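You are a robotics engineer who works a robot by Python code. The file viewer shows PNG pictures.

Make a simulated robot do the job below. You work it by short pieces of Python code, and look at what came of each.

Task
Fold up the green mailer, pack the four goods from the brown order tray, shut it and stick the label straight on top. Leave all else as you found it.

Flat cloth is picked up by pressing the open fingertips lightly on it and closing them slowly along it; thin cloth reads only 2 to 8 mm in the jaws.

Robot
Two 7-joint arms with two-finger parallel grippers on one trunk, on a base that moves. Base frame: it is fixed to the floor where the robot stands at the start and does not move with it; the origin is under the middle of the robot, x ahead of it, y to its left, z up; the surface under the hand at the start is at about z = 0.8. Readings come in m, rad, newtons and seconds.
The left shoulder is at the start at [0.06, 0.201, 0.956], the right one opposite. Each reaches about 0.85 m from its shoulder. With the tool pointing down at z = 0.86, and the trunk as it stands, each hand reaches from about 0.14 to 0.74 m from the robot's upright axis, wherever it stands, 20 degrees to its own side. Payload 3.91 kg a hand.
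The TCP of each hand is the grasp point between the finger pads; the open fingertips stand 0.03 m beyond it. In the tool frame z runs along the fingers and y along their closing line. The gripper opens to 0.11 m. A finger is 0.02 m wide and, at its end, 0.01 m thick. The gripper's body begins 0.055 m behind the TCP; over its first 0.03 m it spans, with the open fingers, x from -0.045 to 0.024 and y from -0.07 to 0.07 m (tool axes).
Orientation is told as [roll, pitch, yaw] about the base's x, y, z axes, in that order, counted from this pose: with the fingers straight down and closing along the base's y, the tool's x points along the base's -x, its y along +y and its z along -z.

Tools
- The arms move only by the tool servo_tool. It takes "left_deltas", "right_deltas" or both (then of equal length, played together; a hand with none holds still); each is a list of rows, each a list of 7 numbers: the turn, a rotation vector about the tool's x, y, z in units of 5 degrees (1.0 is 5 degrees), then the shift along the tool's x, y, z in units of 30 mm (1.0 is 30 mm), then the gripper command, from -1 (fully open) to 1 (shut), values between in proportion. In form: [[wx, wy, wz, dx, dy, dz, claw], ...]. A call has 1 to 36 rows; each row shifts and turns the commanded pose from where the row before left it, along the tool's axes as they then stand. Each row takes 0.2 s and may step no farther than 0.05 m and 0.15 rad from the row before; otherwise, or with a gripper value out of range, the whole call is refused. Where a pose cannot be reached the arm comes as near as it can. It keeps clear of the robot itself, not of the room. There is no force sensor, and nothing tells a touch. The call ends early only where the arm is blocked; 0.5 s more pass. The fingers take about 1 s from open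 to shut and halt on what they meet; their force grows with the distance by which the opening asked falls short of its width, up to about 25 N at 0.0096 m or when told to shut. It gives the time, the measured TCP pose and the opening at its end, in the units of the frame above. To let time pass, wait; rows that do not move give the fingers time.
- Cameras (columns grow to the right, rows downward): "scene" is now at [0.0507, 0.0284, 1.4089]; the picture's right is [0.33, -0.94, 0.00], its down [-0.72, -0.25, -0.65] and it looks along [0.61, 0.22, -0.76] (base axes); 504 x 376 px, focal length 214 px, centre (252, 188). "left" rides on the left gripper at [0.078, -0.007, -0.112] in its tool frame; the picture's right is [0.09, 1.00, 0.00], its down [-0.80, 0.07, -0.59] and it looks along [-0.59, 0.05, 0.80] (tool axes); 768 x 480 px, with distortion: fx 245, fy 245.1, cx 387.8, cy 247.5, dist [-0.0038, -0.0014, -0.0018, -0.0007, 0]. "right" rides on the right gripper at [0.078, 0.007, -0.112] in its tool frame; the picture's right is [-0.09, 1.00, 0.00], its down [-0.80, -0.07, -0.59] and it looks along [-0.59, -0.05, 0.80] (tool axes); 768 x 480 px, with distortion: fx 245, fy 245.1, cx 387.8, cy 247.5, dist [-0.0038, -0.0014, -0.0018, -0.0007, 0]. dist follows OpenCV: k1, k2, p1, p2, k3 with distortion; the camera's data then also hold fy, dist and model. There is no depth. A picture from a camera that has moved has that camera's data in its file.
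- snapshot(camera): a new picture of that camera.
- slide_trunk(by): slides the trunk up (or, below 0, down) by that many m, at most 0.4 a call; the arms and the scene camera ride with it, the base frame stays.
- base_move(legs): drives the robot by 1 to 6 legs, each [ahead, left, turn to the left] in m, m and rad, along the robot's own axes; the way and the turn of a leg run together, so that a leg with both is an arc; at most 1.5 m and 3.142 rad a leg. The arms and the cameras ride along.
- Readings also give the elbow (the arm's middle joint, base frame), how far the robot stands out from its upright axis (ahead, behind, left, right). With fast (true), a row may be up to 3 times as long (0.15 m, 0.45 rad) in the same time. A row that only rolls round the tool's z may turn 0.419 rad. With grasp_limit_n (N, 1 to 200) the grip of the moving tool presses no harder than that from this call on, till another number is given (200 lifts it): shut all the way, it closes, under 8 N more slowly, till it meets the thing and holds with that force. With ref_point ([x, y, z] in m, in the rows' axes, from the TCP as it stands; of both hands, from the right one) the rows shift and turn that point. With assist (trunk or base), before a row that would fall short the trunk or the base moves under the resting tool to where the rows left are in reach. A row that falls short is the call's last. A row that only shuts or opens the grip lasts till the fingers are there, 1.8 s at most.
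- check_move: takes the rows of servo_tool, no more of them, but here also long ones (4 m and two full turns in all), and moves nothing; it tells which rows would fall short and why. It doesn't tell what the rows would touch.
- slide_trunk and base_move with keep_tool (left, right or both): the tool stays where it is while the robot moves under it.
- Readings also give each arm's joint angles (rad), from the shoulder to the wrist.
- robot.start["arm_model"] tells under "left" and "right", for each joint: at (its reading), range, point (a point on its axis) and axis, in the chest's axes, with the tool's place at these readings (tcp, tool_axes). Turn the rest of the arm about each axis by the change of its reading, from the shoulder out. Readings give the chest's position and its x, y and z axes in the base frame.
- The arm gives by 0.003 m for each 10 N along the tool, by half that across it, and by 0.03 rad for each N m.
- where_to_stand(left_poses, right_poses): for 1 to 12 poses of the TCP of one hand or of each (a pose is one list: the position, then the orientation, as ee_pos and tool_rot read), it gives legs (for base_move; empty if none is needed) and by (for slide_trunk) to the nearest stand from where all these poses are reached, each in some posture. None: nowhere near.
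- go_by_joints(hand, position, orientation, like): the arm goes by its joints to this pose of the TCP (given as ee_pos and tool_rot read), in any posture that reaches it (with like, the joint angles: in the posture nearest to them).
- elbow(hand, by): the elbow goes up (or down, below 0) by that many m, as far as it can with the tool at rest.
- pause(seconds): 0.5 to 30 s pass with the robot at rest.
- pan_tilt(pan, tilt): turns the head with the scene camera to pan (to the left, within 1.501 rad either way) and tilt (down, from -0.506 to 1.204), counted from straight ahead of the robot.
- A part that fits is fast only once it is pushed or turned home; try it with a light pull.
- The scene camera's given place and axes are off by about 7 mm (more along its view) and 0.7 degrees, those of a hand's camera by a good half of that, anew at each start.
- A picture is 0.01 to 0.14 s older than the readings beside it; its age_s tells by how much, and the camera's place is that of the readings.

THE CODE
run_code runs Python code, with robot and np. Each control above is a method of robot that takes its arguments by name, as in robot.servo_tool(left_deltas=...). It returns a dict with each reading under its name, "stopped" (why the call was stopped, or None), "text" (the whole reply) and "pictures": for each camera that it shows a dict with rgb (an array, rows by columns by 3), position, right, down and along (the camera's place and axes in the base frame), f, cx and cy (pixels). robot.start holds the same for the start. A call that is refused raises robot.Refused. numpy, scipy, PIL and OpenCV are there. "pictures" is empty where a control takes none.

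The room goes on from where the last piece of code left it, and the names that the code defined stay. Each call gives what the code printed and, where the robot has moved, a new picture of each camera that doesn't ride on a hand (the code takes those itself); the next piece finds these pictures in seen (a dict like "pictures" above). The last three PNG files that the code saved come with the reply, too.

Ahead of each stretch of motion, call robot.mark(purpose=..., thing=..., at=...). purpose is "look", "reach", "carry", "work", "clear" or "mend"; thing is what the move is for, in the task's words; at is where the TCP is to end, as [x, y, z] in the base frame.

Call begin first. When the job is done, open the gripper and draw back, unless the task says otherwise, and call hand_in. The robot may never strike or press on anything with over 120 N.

Request:
begin()

```text
The code runs in /workdir/runs/start0.
time: 0.0
left_ee_pos: [0.4712, 0.3641, 0.934]
left_tool_rot: [-0.001, -0.001, 0.001]
left_width: 0.1103
left_joint angles: [0.155, 0.363, -0.079, 1.491, -0.333, 1.223, -0.124]
left_elbow: [0.1791, 0.3277, 1.2458]
right_ee_pos: [0.4423, -0.0599, 0.9987]
right_tool_rot: [0.0, -0.001, 0.0]
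right_width: 0.1098
right_joint angles: [-0.473, 0.454, 0.065, 1.506, -0.335, 1.377, 0.632]
right_elbow: [0.1917, -0.2425, 1.2653]
trunk travel left (down, up): [-0.4, 0.19]
robot x, y, heading: [-0.0012, -0.0026, -0.0]
stands out: [0.517, 0.287, 0.434, 0.313]
chest position: [0.0018, 0.0001, 0.9558]
chest axes: [[1.0, 0.0, -0.0018], [0.0, 1.0, -0.0006], [0.0018, 0.0006, 1.0]]
head pan, tilt: [0.339, 0.864]
at 0 s; pictures: scene
```

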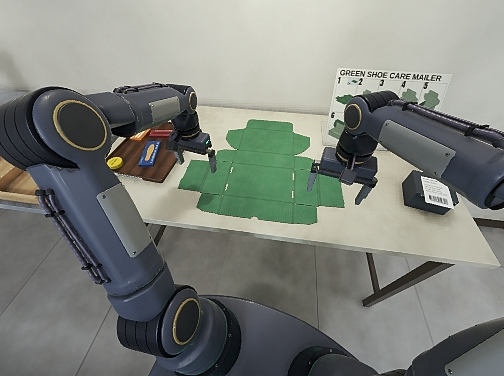

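```python
from PIL import Image
import pprint
print(robot.start.keys())
pprint.pprint({k:v for k,v in robot.start.items() if k not in('pictures',)})
P={}
for c in ['scene','left','right']:
    r=robot.snapshot(camera=c)
    p=r['pictures'][c]; P[c]=p
    print(c,{k:v for k,v in p.items() if k!='rgb'})
    im=Image.fromarray(p['rgb'])
    im=im.resize((im.width*(3 if c=='scene' else 2),im.height*(3 if c=='scene' else 2)),Image.LANCZOS)
    im.save(c+'.png')
```

```text
dict_keys(['stopped', 'text', 'time', 'left_ee_pos', 'left_tool_rot', 'left_width', 'left_joint angles', 'left_elbow', 'right_ee_pos', 'right_tool_rot', 'right_width', 'right_joint angles', 'right_elbow', 'trunk travel left (down, up)', 'robot x, y, heading', 'stands out', 'chest position', 'chest axes', 'head pan, tilt', 'pictures', 'arm_model'])
{'arm_model': {'left': {'at': [0.15603,
                               0.36303,
                               -0.07889,
                               1.49121,
                               -0.33283,
                               1.22365,
                               -0.12462],
                        'axis': [[-0.0017, 0.3423, 0.9396],
                                 [-0.1547, 0.9282, -0.3384],
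                                 [-0.3491, -0.3718, -0.8602],
                                 [-0.2271, 0.9241, -0.3073],
                                 [-0.934, -0.1173, 0.3375],
                                 [-0.1245, 0.9922, 0.0003],
                                 [-0.0028, -0.0007, 1.0]],
                        'point': [[0.0585, 0.1457, -0.1508],
                                  [0.0582, 0.2008, 0.0005],
                                  [0.0936, 0.2385, 0.0877],
                                  [0.1763, 0.3265, 0.2912],
                                  [0.2695, 0.3382, 0.2575],
                                  [0.4677, 0.3631, 0.1859],
                                  [0.4679, 0.3631, 0.1159]],
                        'range': [[-2.25147, 2.25147],
                                  [-1.46608, 2.05949],
                                  [-2.56563, 2.56563],
                                  [0.03491, 2.6529],
                                  [-2.86234, 2.86234],
                                  [-2.00713, 2.00713],
                                  [-3.00197, 3.00197]],
                        'slides': [False,
                                   False,
                                   False,
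                                   False,
                                   False,
                                   False,
                                   False],
                        'tcp': [0.4682, 0.3632, -0.0191],
                        'tool_axes': [[-1.0, -0.0001, -0.0028],
                                      [-0.0001, 1.0, 0.0007],
                                      [0.0028, 0.0007, -1.0]]},
               'right': {'at': [-0.47316,
                                0.45448,
                                0.0644,
                                1.5057,
                                -0.33528,
                                1.37654,
                                0.63146],
                         'axis': [[0.0017, 0.3435, -0.9392],
                                  [-0.4563, 0.8359, 0.3049],
                                  [0.389, -0.1208, 0.9133],
                                  [-0.507, 0.7997, 0.3217],
                                  [0.7929, 0.579, -0.1899],
                                  [-0.59, 0.8074, -0.0014],
                                  [0.0034, 0.0007, -1.0]],
                         'point': [[0.0585, -0.1467, -0.1509],
                                   [0.0582, -0.202, 0.0002],
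                                   [0.0977, -0.2143, 0.0928],
                                   [0.1897, -0.2429, 0.3089],
                                   [0.2689, -0.185, 0.2899],
                                   [0.4371, -0.0622, 0.2497],
                                   [0.4374, -0.0621, 0.1797]],
                         'range': [[-2.25147, 2.25147],
                                   [-1.46608, 2.05949],
                                   [-2.56563, 2.56563],
                                   [0.03491, 2.6529],
                                   [-2.86234, 2.86234],
                                   [-2.00713, 2.00713],
                                   [-3.00197, 3.00197]],
                         'slides': [False,
                                    False,
                                    False,
                                    False,
                                    False,
                                    False,
                                    False],
                         'tcp': [0.4378, -0.062, 0.0447],
                         'tool_axes': [[-1.0, 0.0004, -0.0034],
                                       [0.0004, 1.0, 0.0007],
                                       [0.0034, 0.0007, -1.0]]}},
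 'chest axes': [[1.0, 0.0, -0.0018],
                [0.0, 1.0, -0.0006],
                [0.0018, 0.0006, 1.0]],
 'chest position': [0.0018, 0.0001, 0.9558],
 'head pan, tilt': [0.339, 0.864],
 'left_ee_pos': [0.4712, 0.3641, 0.934],
 'left_elbow': [0.1791, 0.3277, 1.2458],
 'left_joint angles': [0.155, 0.363, -0.079, 1.491, -0.333, 1.223, -0.124],
 'left_tool_rot': [-0.001, -0.001, 0.001],
 'left_width': 0.1103,
 'right_ee_pos': [0.4423, -0.0599, 0.9987],
 'right_elbow': [0.1917, -0.2425, 1.2653],
 'right_joint angles': [-0.473, 0.454, 0.065, 1.506, -0.335, 1.377, 0.632],
 'right_tool_rot': [0.0, -0.001, 0.0],
 'right_width': 0.1098,
 'robot x, y, heading': [-0.0012, -0.0026, -0.0],
 'stands out': [0.517, 0.287, 0.434, 0.313],
 'stopped': None,
 'text': 'time: 0.0\n'
         'left_ee_pos: [0.4712, 0.3641, 0.934]\n'
         'left_tool_rot: [-0.001, -0.001, 0.001]\n'
         'left_width: 0.1103\n'
         'left_joint angles: [0.155, 0.363, -0.079, 1.491, -0.333, 1.223, '
         '-0.124]\n'
         'left_elbow: [0.1791, 0.3277, 1.2458]\n'
         'right_ee_pos: [0.4423, -0.0599, 0.9987]\n'
         'right_tool_rot: [0.0, -0.001, 0.0]\n'
         'right_width: 0.1098\n'
         'right_joint angles: [-0.473, 0.454, 0.065, 1.506, -0.335, 1.377, '
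         '0.632]\n'
         'right_elbow: [0.1917, -0.2425, 1.2653]\n'
         'trunk travel left (down, up): [-0.4, 0.19]\n'
         'robot x, y, heading: [-0.0012, -0.0026, -0.0]\n'
         'stands out: [0.517, 0.287, 0.434, 0.313]\n'
         'chest position: [0.0018, 0.0001, 0.9558]\n'
         'chest axes: [[1.0, 0.0, -0.0018], [0.0, 1.0, -0.0006], [0.0018, '
         '0.0006, 1.0]]\n'
         'head pan, tilt: [0.339, 0.864]',
 'time': 0.0,
 'trunk travel left (down, up)': [-0.4, 0.19]}
scene {'position': array([0.0507, 0.0284, 1.4089]), 'right': array([ 0.3325, -0.9431,  0.    ]), 'down': array([-0.718 , -0.2532, -0.6484]), 'along': array([ 0.6115,  0.2156, -0.7613]), 'f': 213.5, 'cx': 252.0, 'cy': 188.0, 'age_s': 0.02}
left {'position': array([0.3936, 0.3586, 1.0436]), 'right': array([-0.0871,  0.9962, -0.0018]), 'down': array([0.8007, 0.0711, 0.5949]), 'along': array([ 0.5927,  0.0504, -0.8038]), 'f': 245.0, 'cx': 387.8, 'cy': 247.5, 'fy': 245.1, 'dist': array([-0.0038, -0.0014, -0.0018, -0.0007,  0.    ]), 'model': 'radial', 'age_s': 0.034}
right {'position': array([ 0.3628, -0.0533,  1.1096]), 'right': array([ 9.010e-02,  9.959e-01, -1.000e-04]), 'down': array([ 0.801 , -0.0725,  0.5942]), 'along': array([ 0.5919, -0.0536, -0.8043]), 'f': 245.0, 'cx': 387.8, 'cy': 247.5, 'fy': 245.1, 'dist': array([-0.0038, -0.0014, -0.0018, -0.0007,  0.    ]), 'model': 'radial', 'age_s': 0.044}
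at 0 s; pictures: scene.png, left.png, right.png
```

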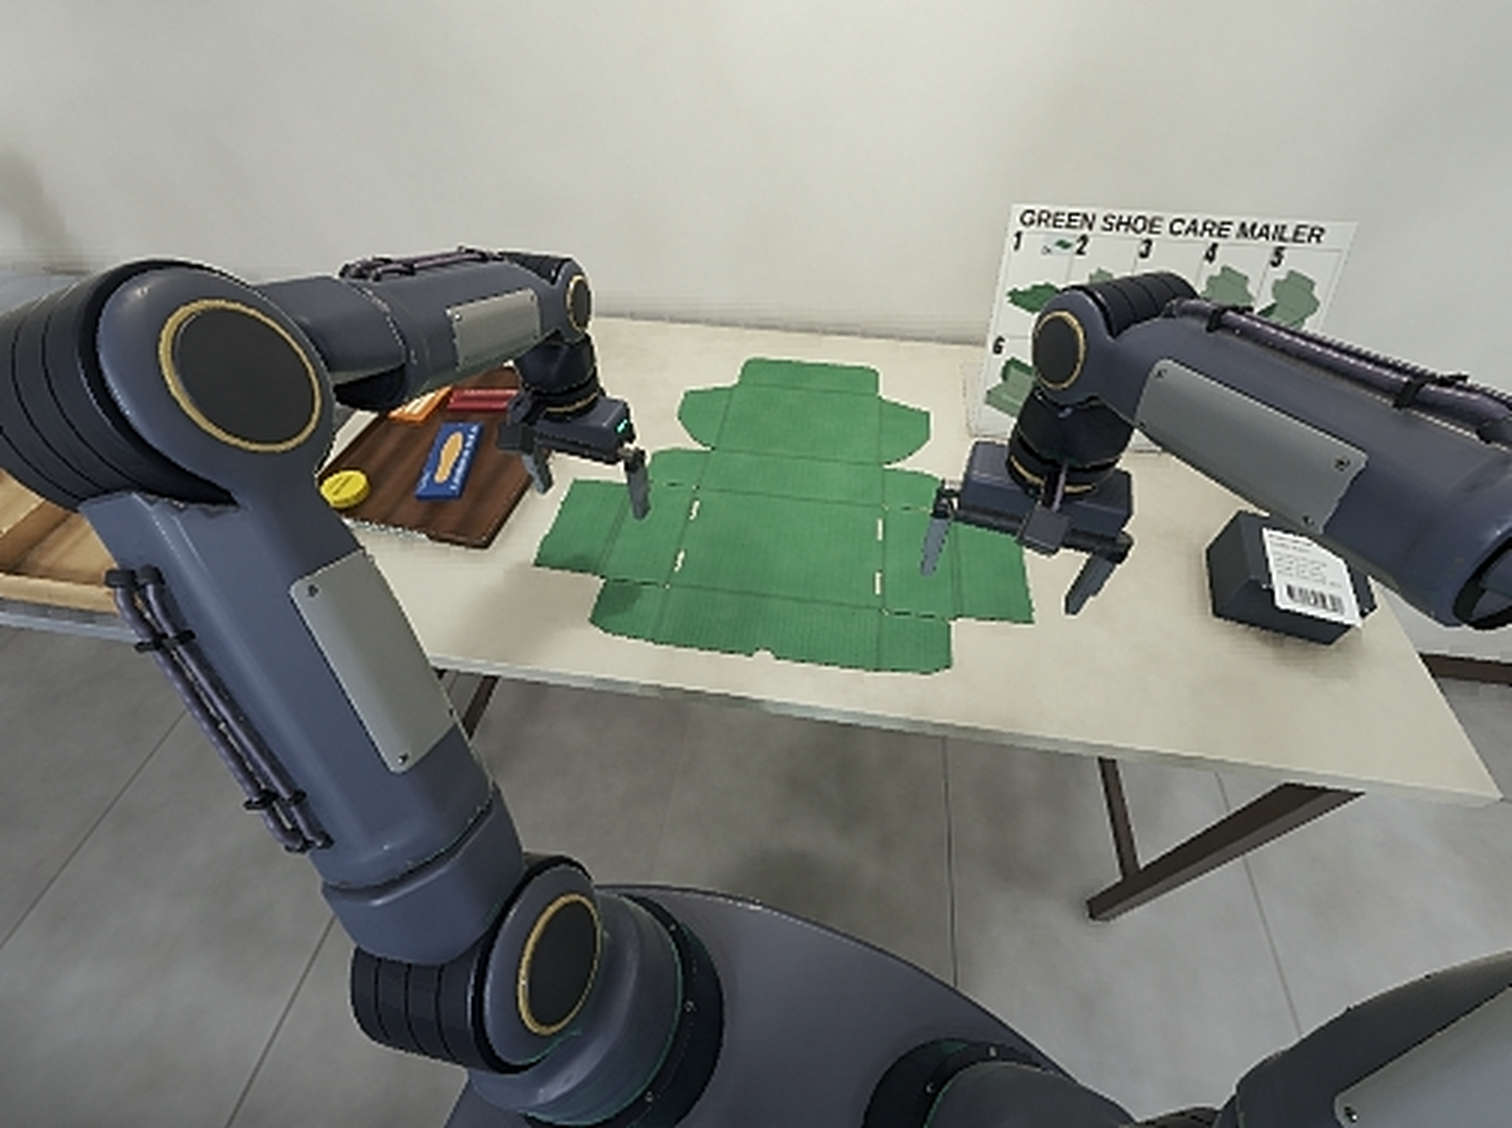

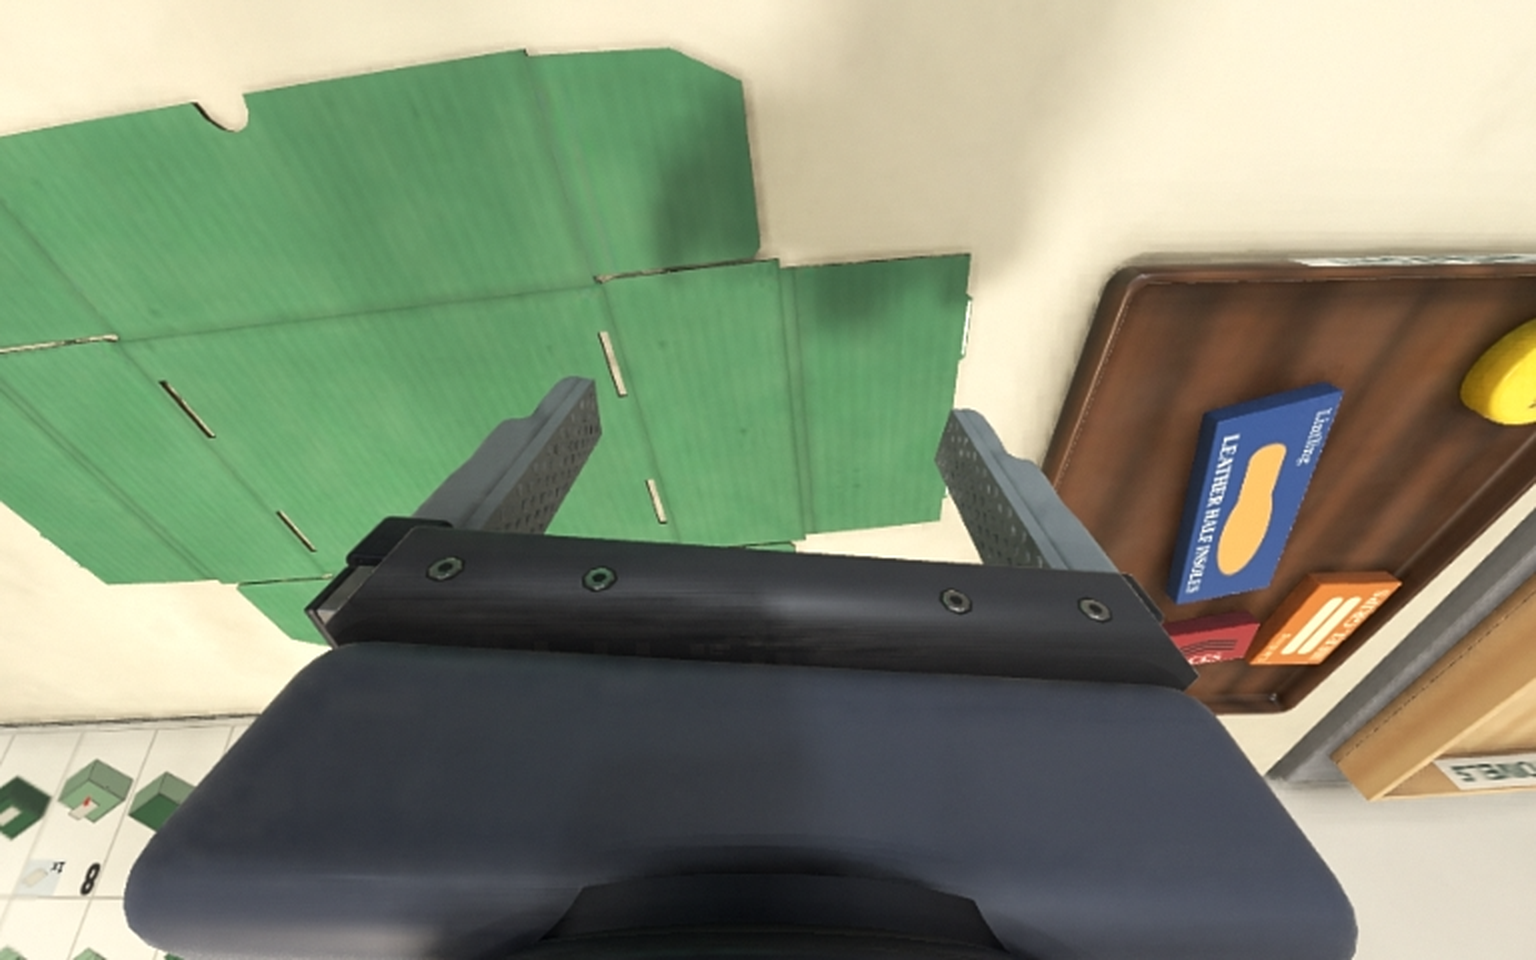

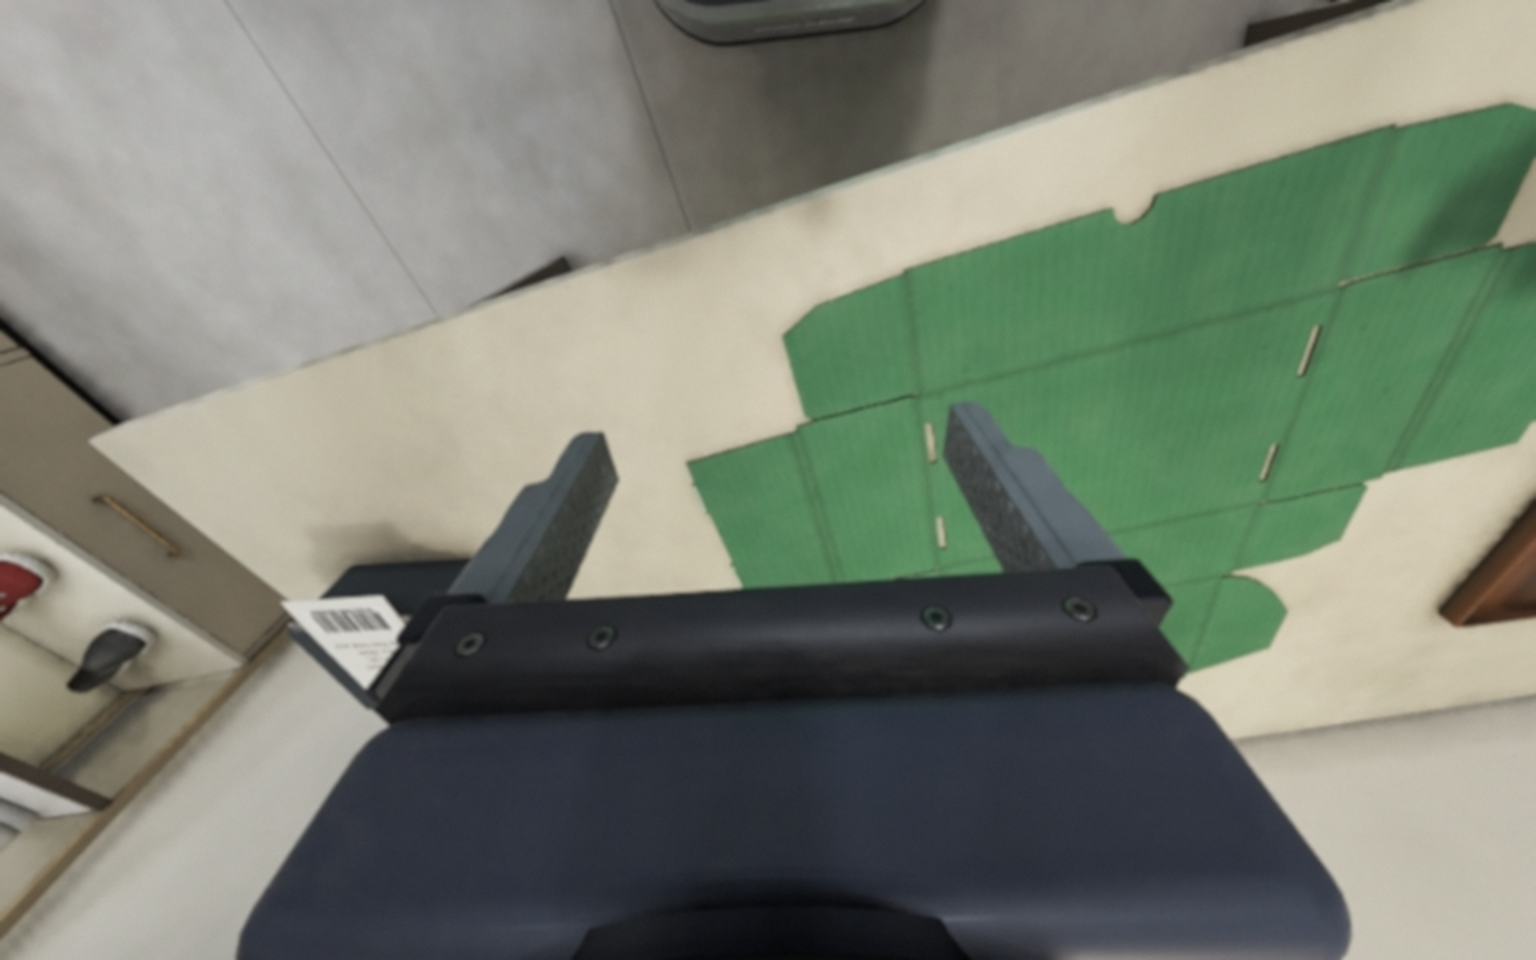

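```python
import cv2
from scipy.spatial.transform import Rotation as Rot
def camR(p): return np.array([p['right'],p['down'],p['along']])
def proj(p,X):
    X=np.asarray(X,float); sh=X.shape[:-1]
    Y=(X.reshape(-1,3)-p['position'])@camR(p).T
    z=np.where(Y[:,2]>1e-3,Y[:,2],np.nan)
    x=Y[:,0]/z;y=Y[:,1]/z
    if 'dist' in p:
        k1,k2,p1,p2,k3=p['dist'];r2=x*x+y*y
        s=1+k1*r2+k2*r2**2+k3*r2**3
        x,y=x*s+2*p1*x*y+p2*(r2+2*x*x), y*s+p1*(r2+2*y*y)+2*p2*x*y
    return np.stack([p['f']*x+p['cx'],p.get('fy',p['f'])*y+p['cy']],-1).reshape(sh+(2,))
def ray(p,u,v):
    if 'dist' in p:
        K=np.array([[p['f'],0,p['cx']],[0,p['fy'],p['cy']],[0,0,1]])
        x,y=cv2.undistortPoints(np.array([[[u,v]]],float),K,np.array(p['dist']))[0,0]
    else: x,y=(u-p['cx'])/p['f'],(v-p['cy'])/p['f']
    d=camR(p).T@np.array([x,y,1]);return d/np.linalg.norm(d)
def bp(p,u,v,z):
    d=ray(p,u,v);return p['position']+d*(z-p['position'][2])/d[2]
def tri(obs):
    A=np.zeros((3,3));b=np.zeros(3)
    for p,u,v in obs:
        d=ray(p,u,v);M=np.eye(3)-np.outer(d,d);A+=M;b+=M@p['position']
    X=np.linalg.solve(A,b)
    return X,[np.round(proj(p,X)-[u,v],1) for p,u,v in obs]
def ortho(p,z,x0,x1,y0,y1,res=0.001,grid=0.05):
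    xs=np.arange(x1,x0,-res);ys=np.arange(y1,y0,-res)
    X=np.stack(list(np.meshgrid(xs,ys,indexing='ij'))+[np.full((len(xs),len(ys)),z)],-1)
    uv=np.nan_to_num(proj(p,X),nan=-10).astype(np.float32)
    im=cv2.remap(p['rgb'],uv[...,0],uv[...,1],cv2.INTER_CUBIC).copy()
    if grid:
        for x in np.arange(np.ceil(x0/grid)*grid,x1,grid):
            r=int(round((x1-x)/res));cv2.line(im,(0,r),(12,r),(255,0,0),1);cv2.putText(im,'%.2f'%x,(14,r+4),0,0.4,(255,0,0),1)
            for y in np.arange(np.ceil(y0/grid)*grid,y1,grid):
                c=int(round((y1-y)/res));cv2.drawMarker(im,(c,r),(255,0,0),cv2.MARKER_CROSS,5,1)
        for y in np.arange(np.ceil(y0/grid)*grid,y1,grid):
            c=int(round((y1-y)/res));cv2.putText(im,'%.2f'%y,(c-14,12),0,0.4,(255,0,0),1)
    return im
def crop(p,u0,v0,u1,v1,s,name,rot=False):
    im=Image.fromarray(p['rgb'][v0:v1,u0:u1]).resize((int((u1-u0)*s),int((v1-v0)*s)),Image.BICUBIC)
    if rot: im=im.rotate(180)
    im.save(name)
S0=dict(P)
# triangulate slots
for nm,l,r,s in [('slotL front a',(603,333),(1317,326),(682,549)),('slotL back end',(662,522),(1265,479),(694,519)),('cornerFL',(598,279),(1340,285),(667,586)),('cornerFR',(117,339),(916,396),(884,611)),('frontedgeL',(525,50),(1395,125),None)]:
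    o=[(P['left'],l[0]/2-.25,l[1]/2-.25),(P['right'],r[0]/2-.25,r[1]/2-.25)]
    print(nm,tri(o))
for c in P: Image.fromarray(ortho(P[c],0.80,0.25,0.95,-0.2,0.6,0.0007)).save('o_'+c+'.png')
```

```text
slotL front a (array([0.48608564, 0.27833621, 0.79830552]), [array([-0.1,  4.4]), array([ 0.8, -3.6])])
slotL back end (array([0.60594347, 0.30191035, 0.79933452]), [array([-0.1,  2.6]), array([-0.4, -2.2])])
cornerFL (array([0.46104823, 0.27904793, 0.79823625]), [array([-0. ,  5.4]), array([ 1.5, -4.3])])
cornerFR (array([0.51097076, 0.02882586, 0.79870728]), [array([0.6, 4.4]), array([-0. , -3.2])])
frontedgeL (array([0.38191854, 0.2628032 , 0.79950978]), [array([0.7, 8.2]), array([ 3.5, -5.7])])
at 0 s; pictures: o_scene.png, o_left.png, o_right.png
```

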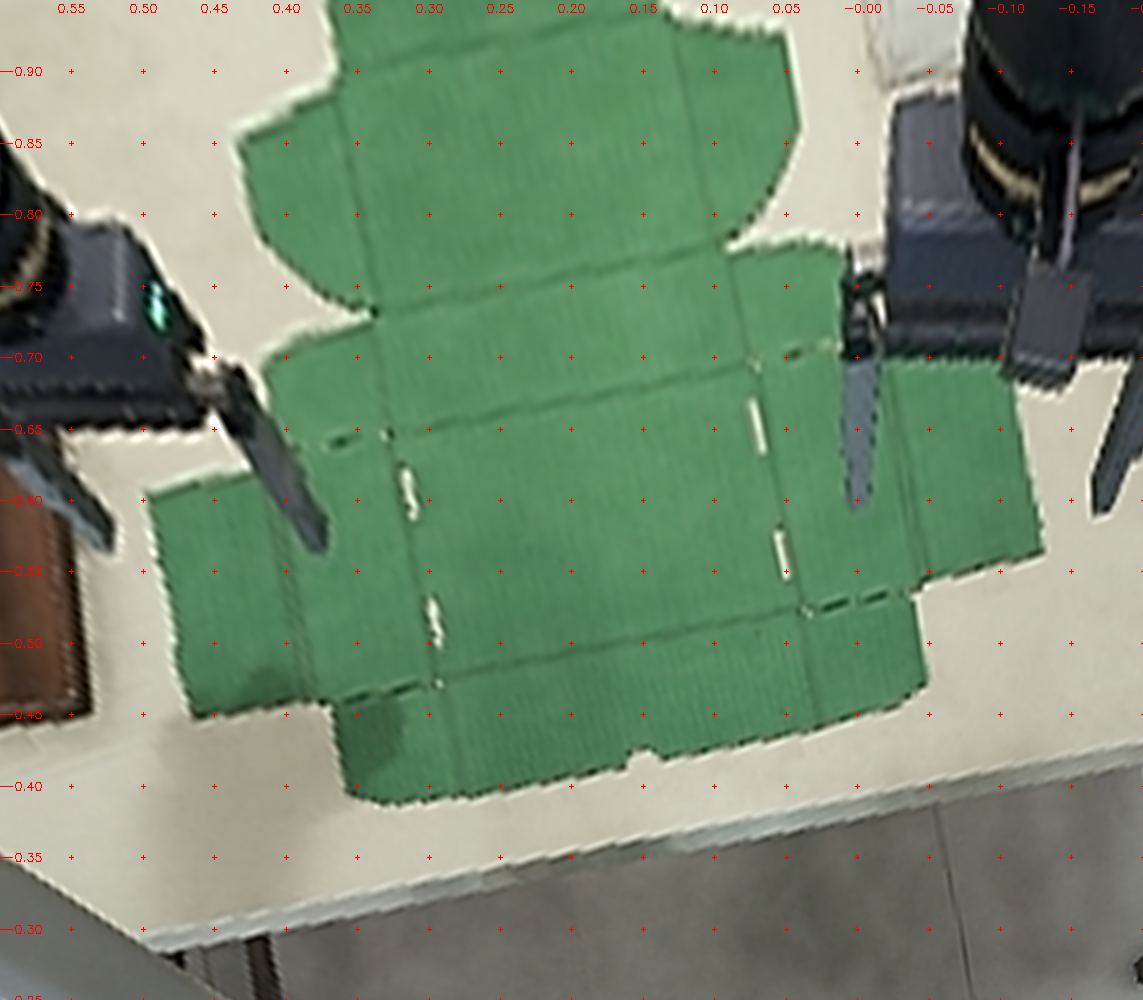

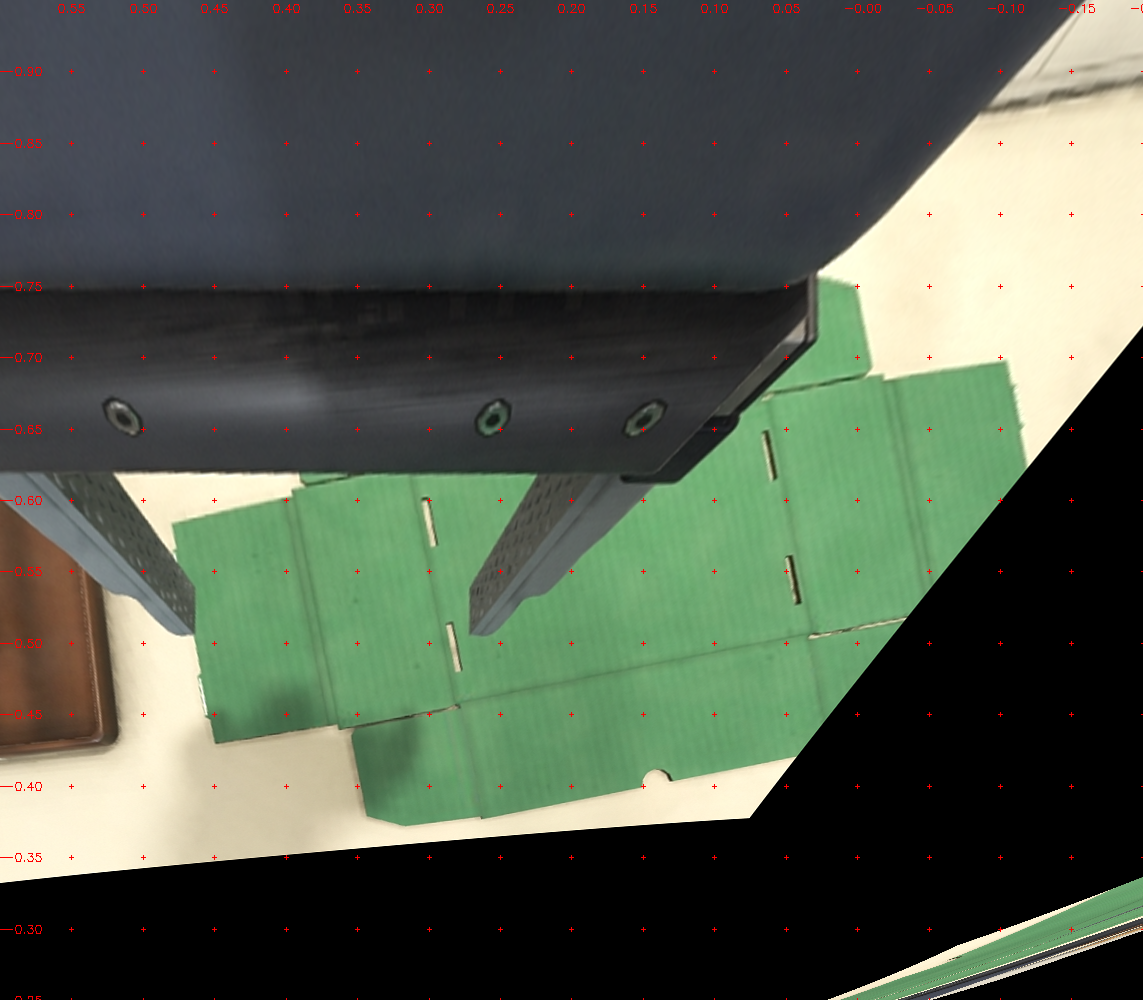

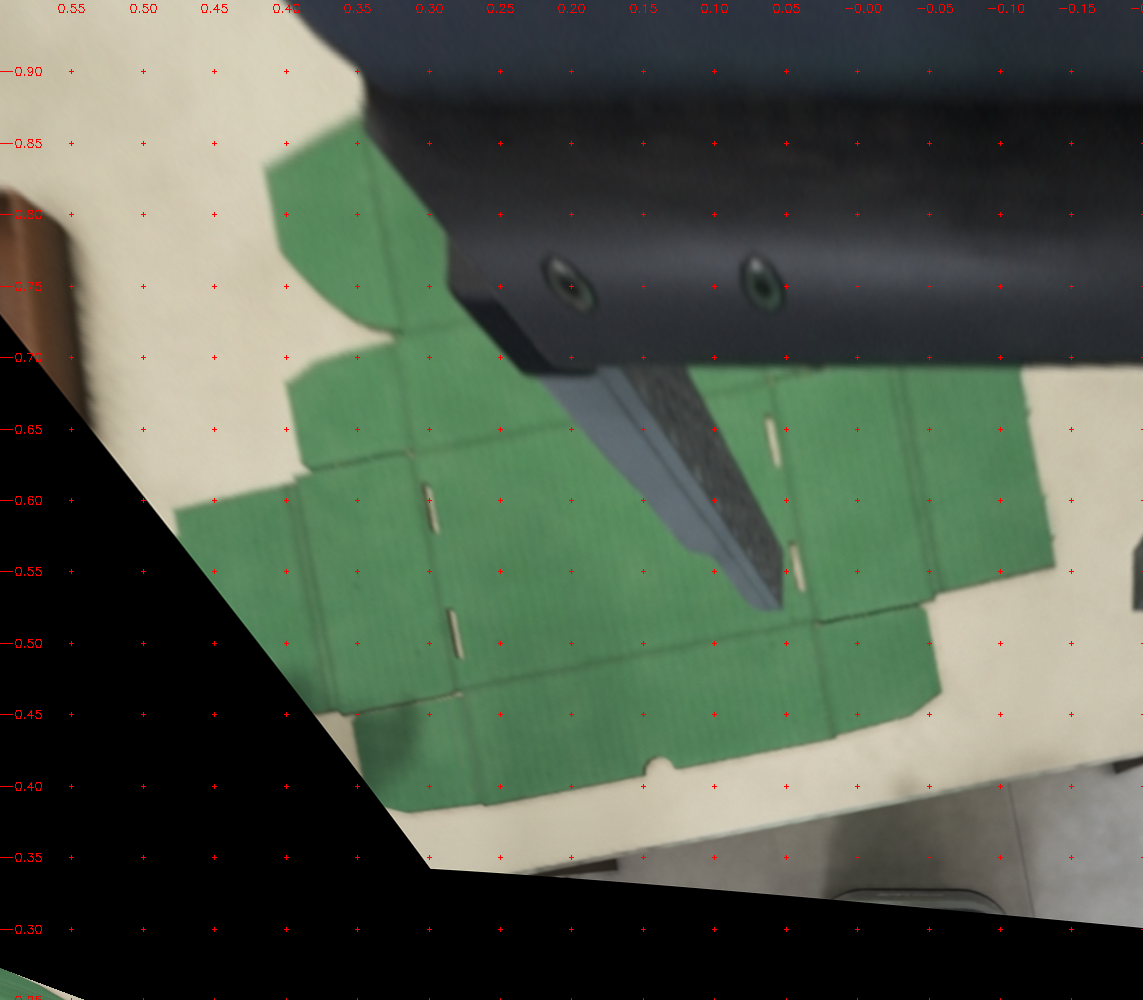

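```python
LOG=[]
def keep(r):
    global ST
    ST=r; LOG.append({k:v for k,v in r.items() if k not in('pictures','text')}); return r
def snap(*cs):
    out={}
    for c in cs:
        r=robot.snapshot(camera=c); out[c]=r['pictures'][c]
        out[c]['state']={k:v for k,v in r.items() if k not in('pictures','text')}
    return out
def show(p,name,s=2,rot=False):
    crop(p,0,0,p['rgb'].shape[1],p['rgb'].shape[0],s,name,rot)
robot.mark(purpose='reach',thing='green mailer',at=[0.473,0.524,0.934])
r=keep(robot.base_move(legs=[[0.0886,0.0658,0.197]]))
print(r['text'])
robot.mark(purpose='look',thing='green mailer',at=list(r['left_ee_pos']))
r=keep(robot.pan_tilt(pan=0.0,tilt=0.864))
print(r['text'])
S1=snap('scene','left','right')
show(S1['scene'],'scene.png',3);show(S1['left'],'left.png',2,True);show(S1['right'],'right.png',2,True)
print(S1['left']['state'])
```

```text
time: 1.5
left_ee_pos: [0.477, 0.5212, 0.9341]
left_tool_rot: [-0.002, 0.002, 0.191]
left_width: 0.1103
left_joint angles: [0.157, 0.365, -0.079, 1.489, -0.332, 1.225, -0.126]
left_elbow: [0.1948, 0.4291, 1.2467]
right_ee_pos: [0.5287, 0.0987, 0.9989]
right_tool_rot: [-0.003, 0.003, 0.192]
right_width: 0.1098
right_joint angles: [-0.475, 0.456, 0.065, 1.503, -0.335, 1.379, 0.632]
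right_elbow: [0.3185, -0.1263, 1.2627]
trunk travel left (down, up): [-0.4, 0.19]
robot x, y, heading: [0.0832, 0.0728, 0.193]
stands out: [0.517, 0.287, 0.435, 0.312]
chest position: [0.0846, 0.0736, 0.956]
chest axes: [[0.9816, 0.1908, -0.0021], [-0.1908, 0.9816, -0.0009], [0.0019, 0.0013, 1.0]]
head pan, tilt: [0.339, 0.864]
time: 2.7
left_ee_pos: [0.4756, 0.5205, 0.9342]
left_tool_rot: [-0.002, 0.002, 0.191]
left_width: 0.1103
left_joint angles: [0.157, 0.363, -0.079, 1.489, -0.332, 1.225, -0.126]
left_elbow: [0.1957, 0.4285, 1.2464]
right_ee_pos: [0.5274, 0.0976, 0.9984]
right_tool_rot: [-0.003, 0.003, 0.192]
right_width: 0.1098
right_joint angles: [-0.475, 0.456, 0.065, 1.503, -0.335, 1.379, 0.632]
right_elbow: [0.3183, -0.1264, 1.2626]
trunk travel left (down, up): [-0.4, 0.19]
robot x, y, heading: [0.0831, 0.0726, 0.193]
stands out: [0.517, 0.287, 0.435, 0.313]
chest position: [0.0843, 0.0732, 0.956]
chest axes: [[0.9817, 0.1905, -0.0018], [-0.1905, 0.9817, -0.0006], [0.0017, 0.001, 1.0]]
head pan, tilt: [0.002, 0.864]
{'stopped': None, 'taken': ''}
at 3 s; pictures: scene, scene.png, left.png, right.png
```

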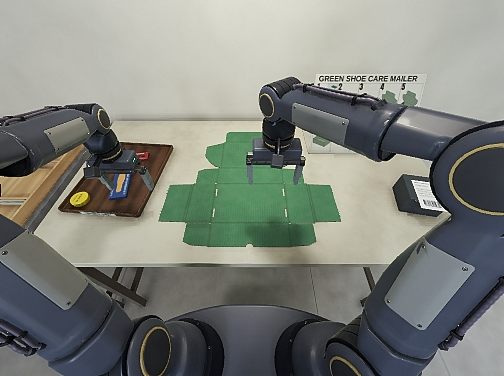

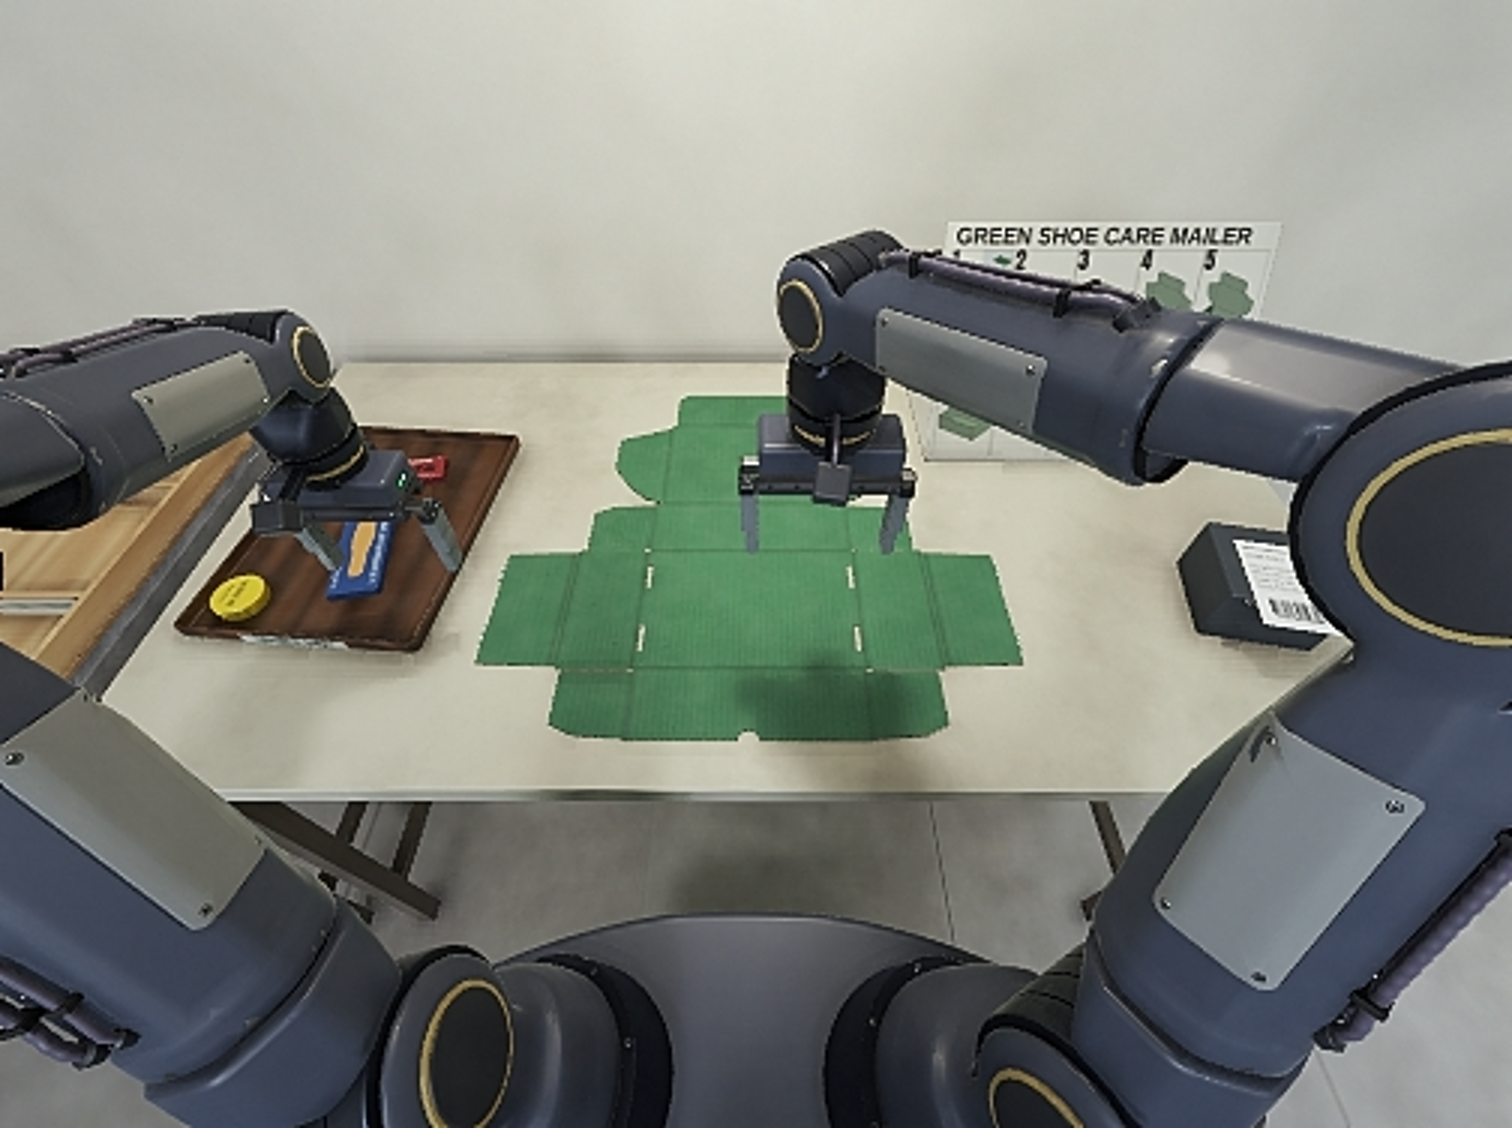

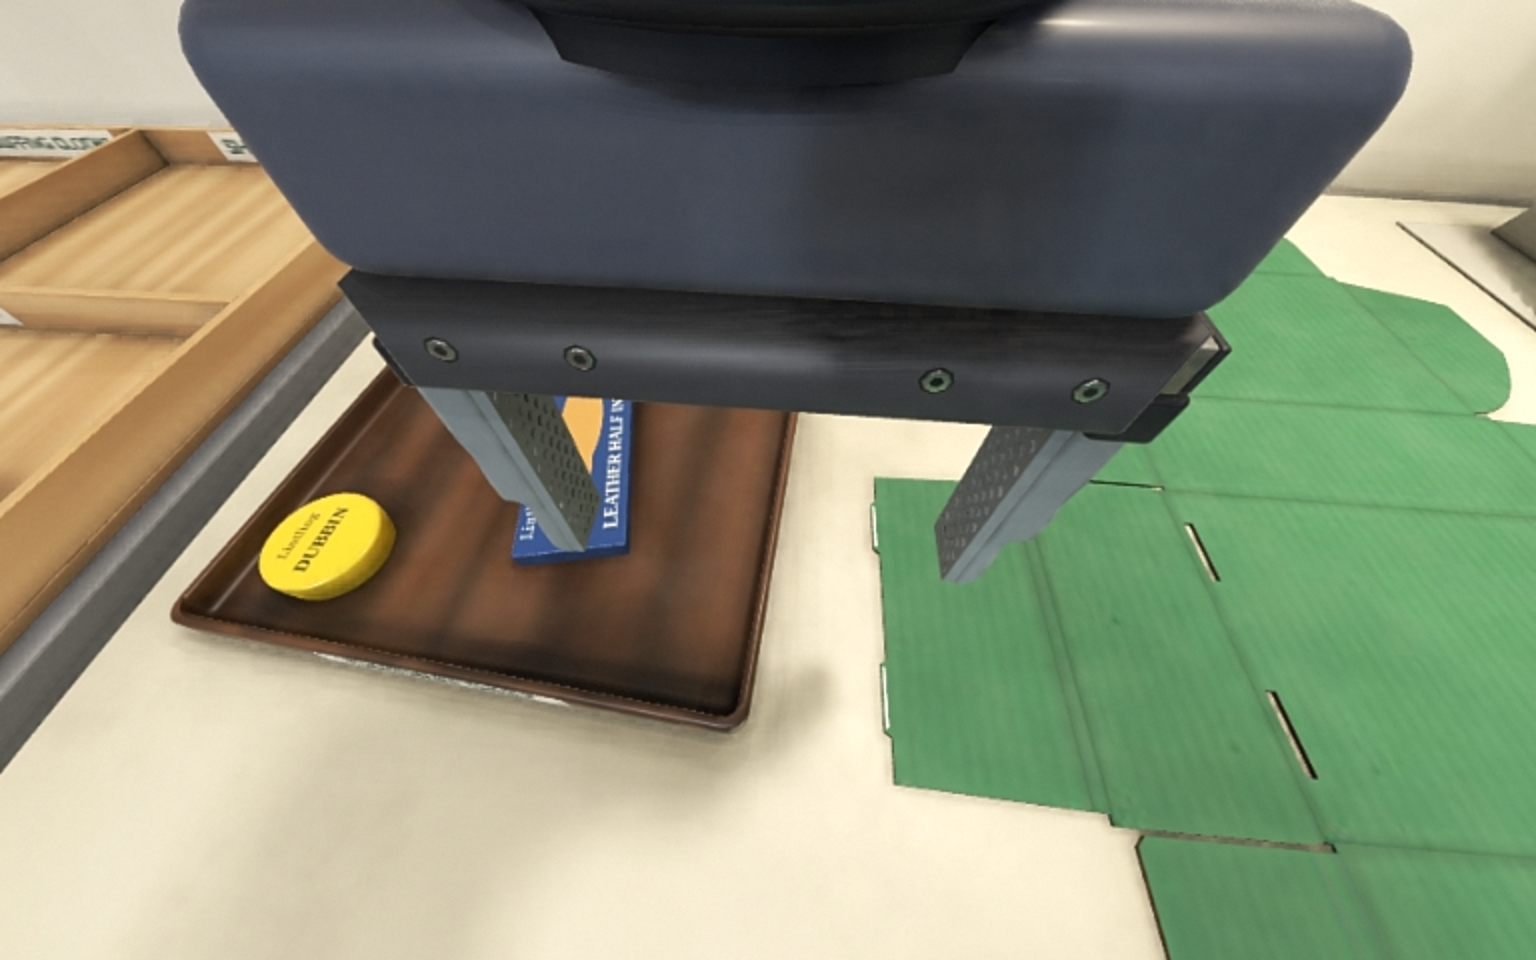

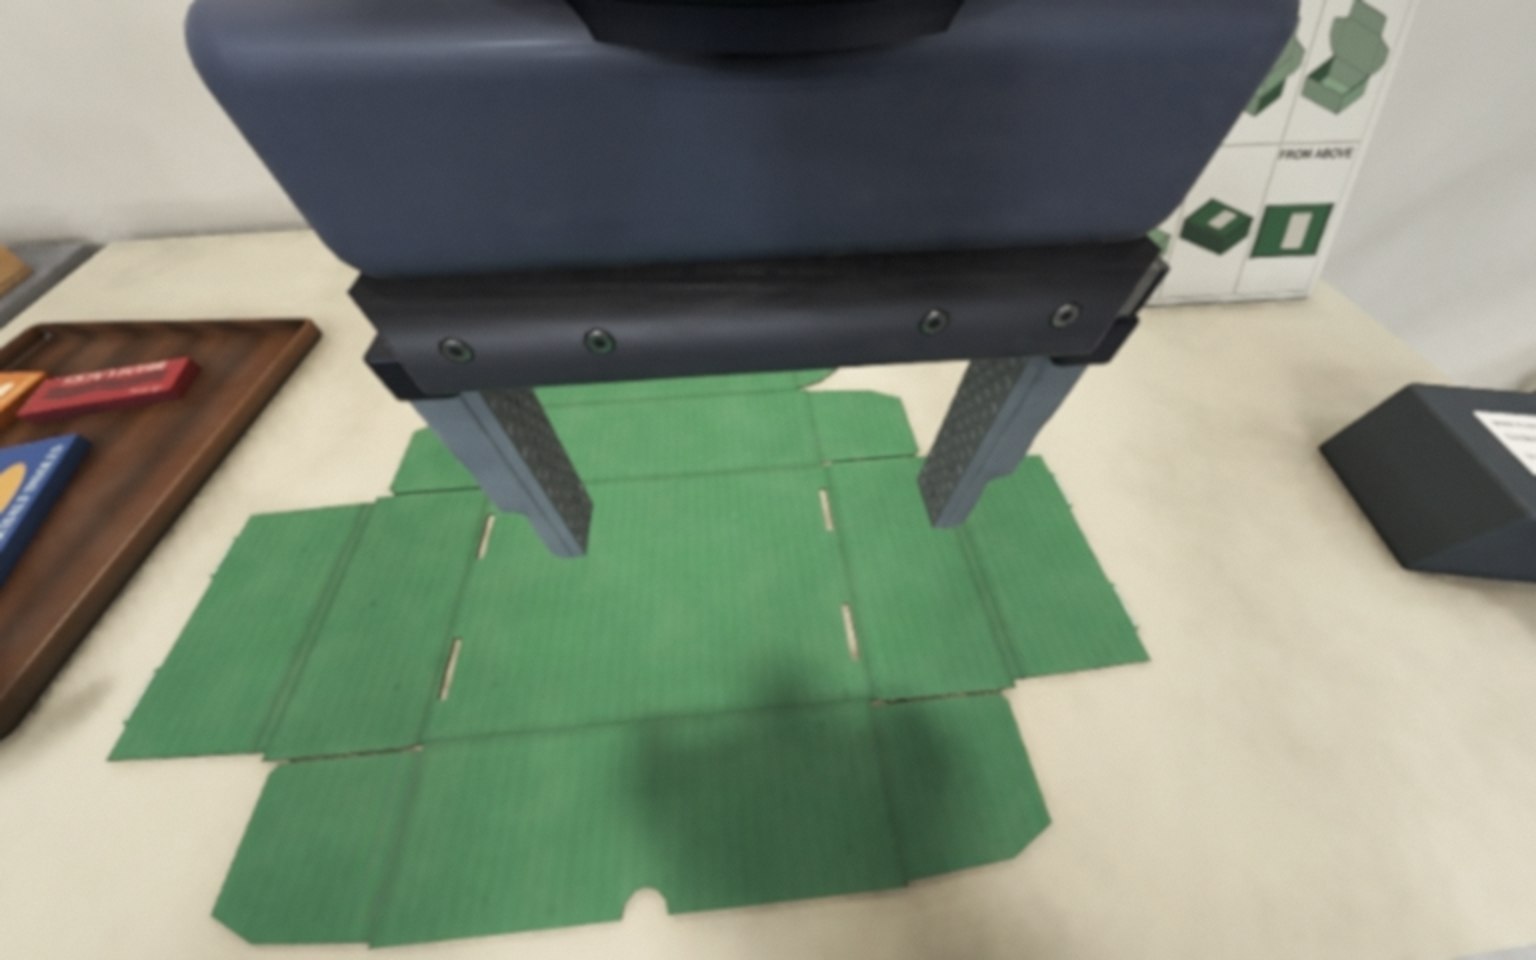

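```python
def mosaic(items,name,cols=None):
    ims=[]
    for p,box,s,rot in items:
        u0,v0,u1,v1=box
        im=Image.fromarray(p['rgb'][v0:v1,u0:u1]).resize((int((u1-u0)*s),int((v1-v0)*s)),Image.BICUBIC)
        ims.append(im.rotate(180) if rot else im)
    W=sum(i.width for i in ims);H=max(i.height for i in ims)
    o=Image.new('RGB',(W,H));x=0
    for i in ims:o.paste(i,(x,0));x+=i.width
    o.save(name)
mosaic([(S1['right'],(50,320,200,480),5,True),(S0['left'],(0,350,130,480),6,True)],'a.png')
mosaic([(S0['scene'],(320,60,460,160),7,False),(S1['scene'],(300,65,435,160),5,False)],'b.png')
mosaic([(S1['left'],(80,0,360,260),4,True),(S1['left'],(440,190,540,300),5,True)],'c.png')
```

```text
at 3 s; pictures: a.png, b.png, c.png
```

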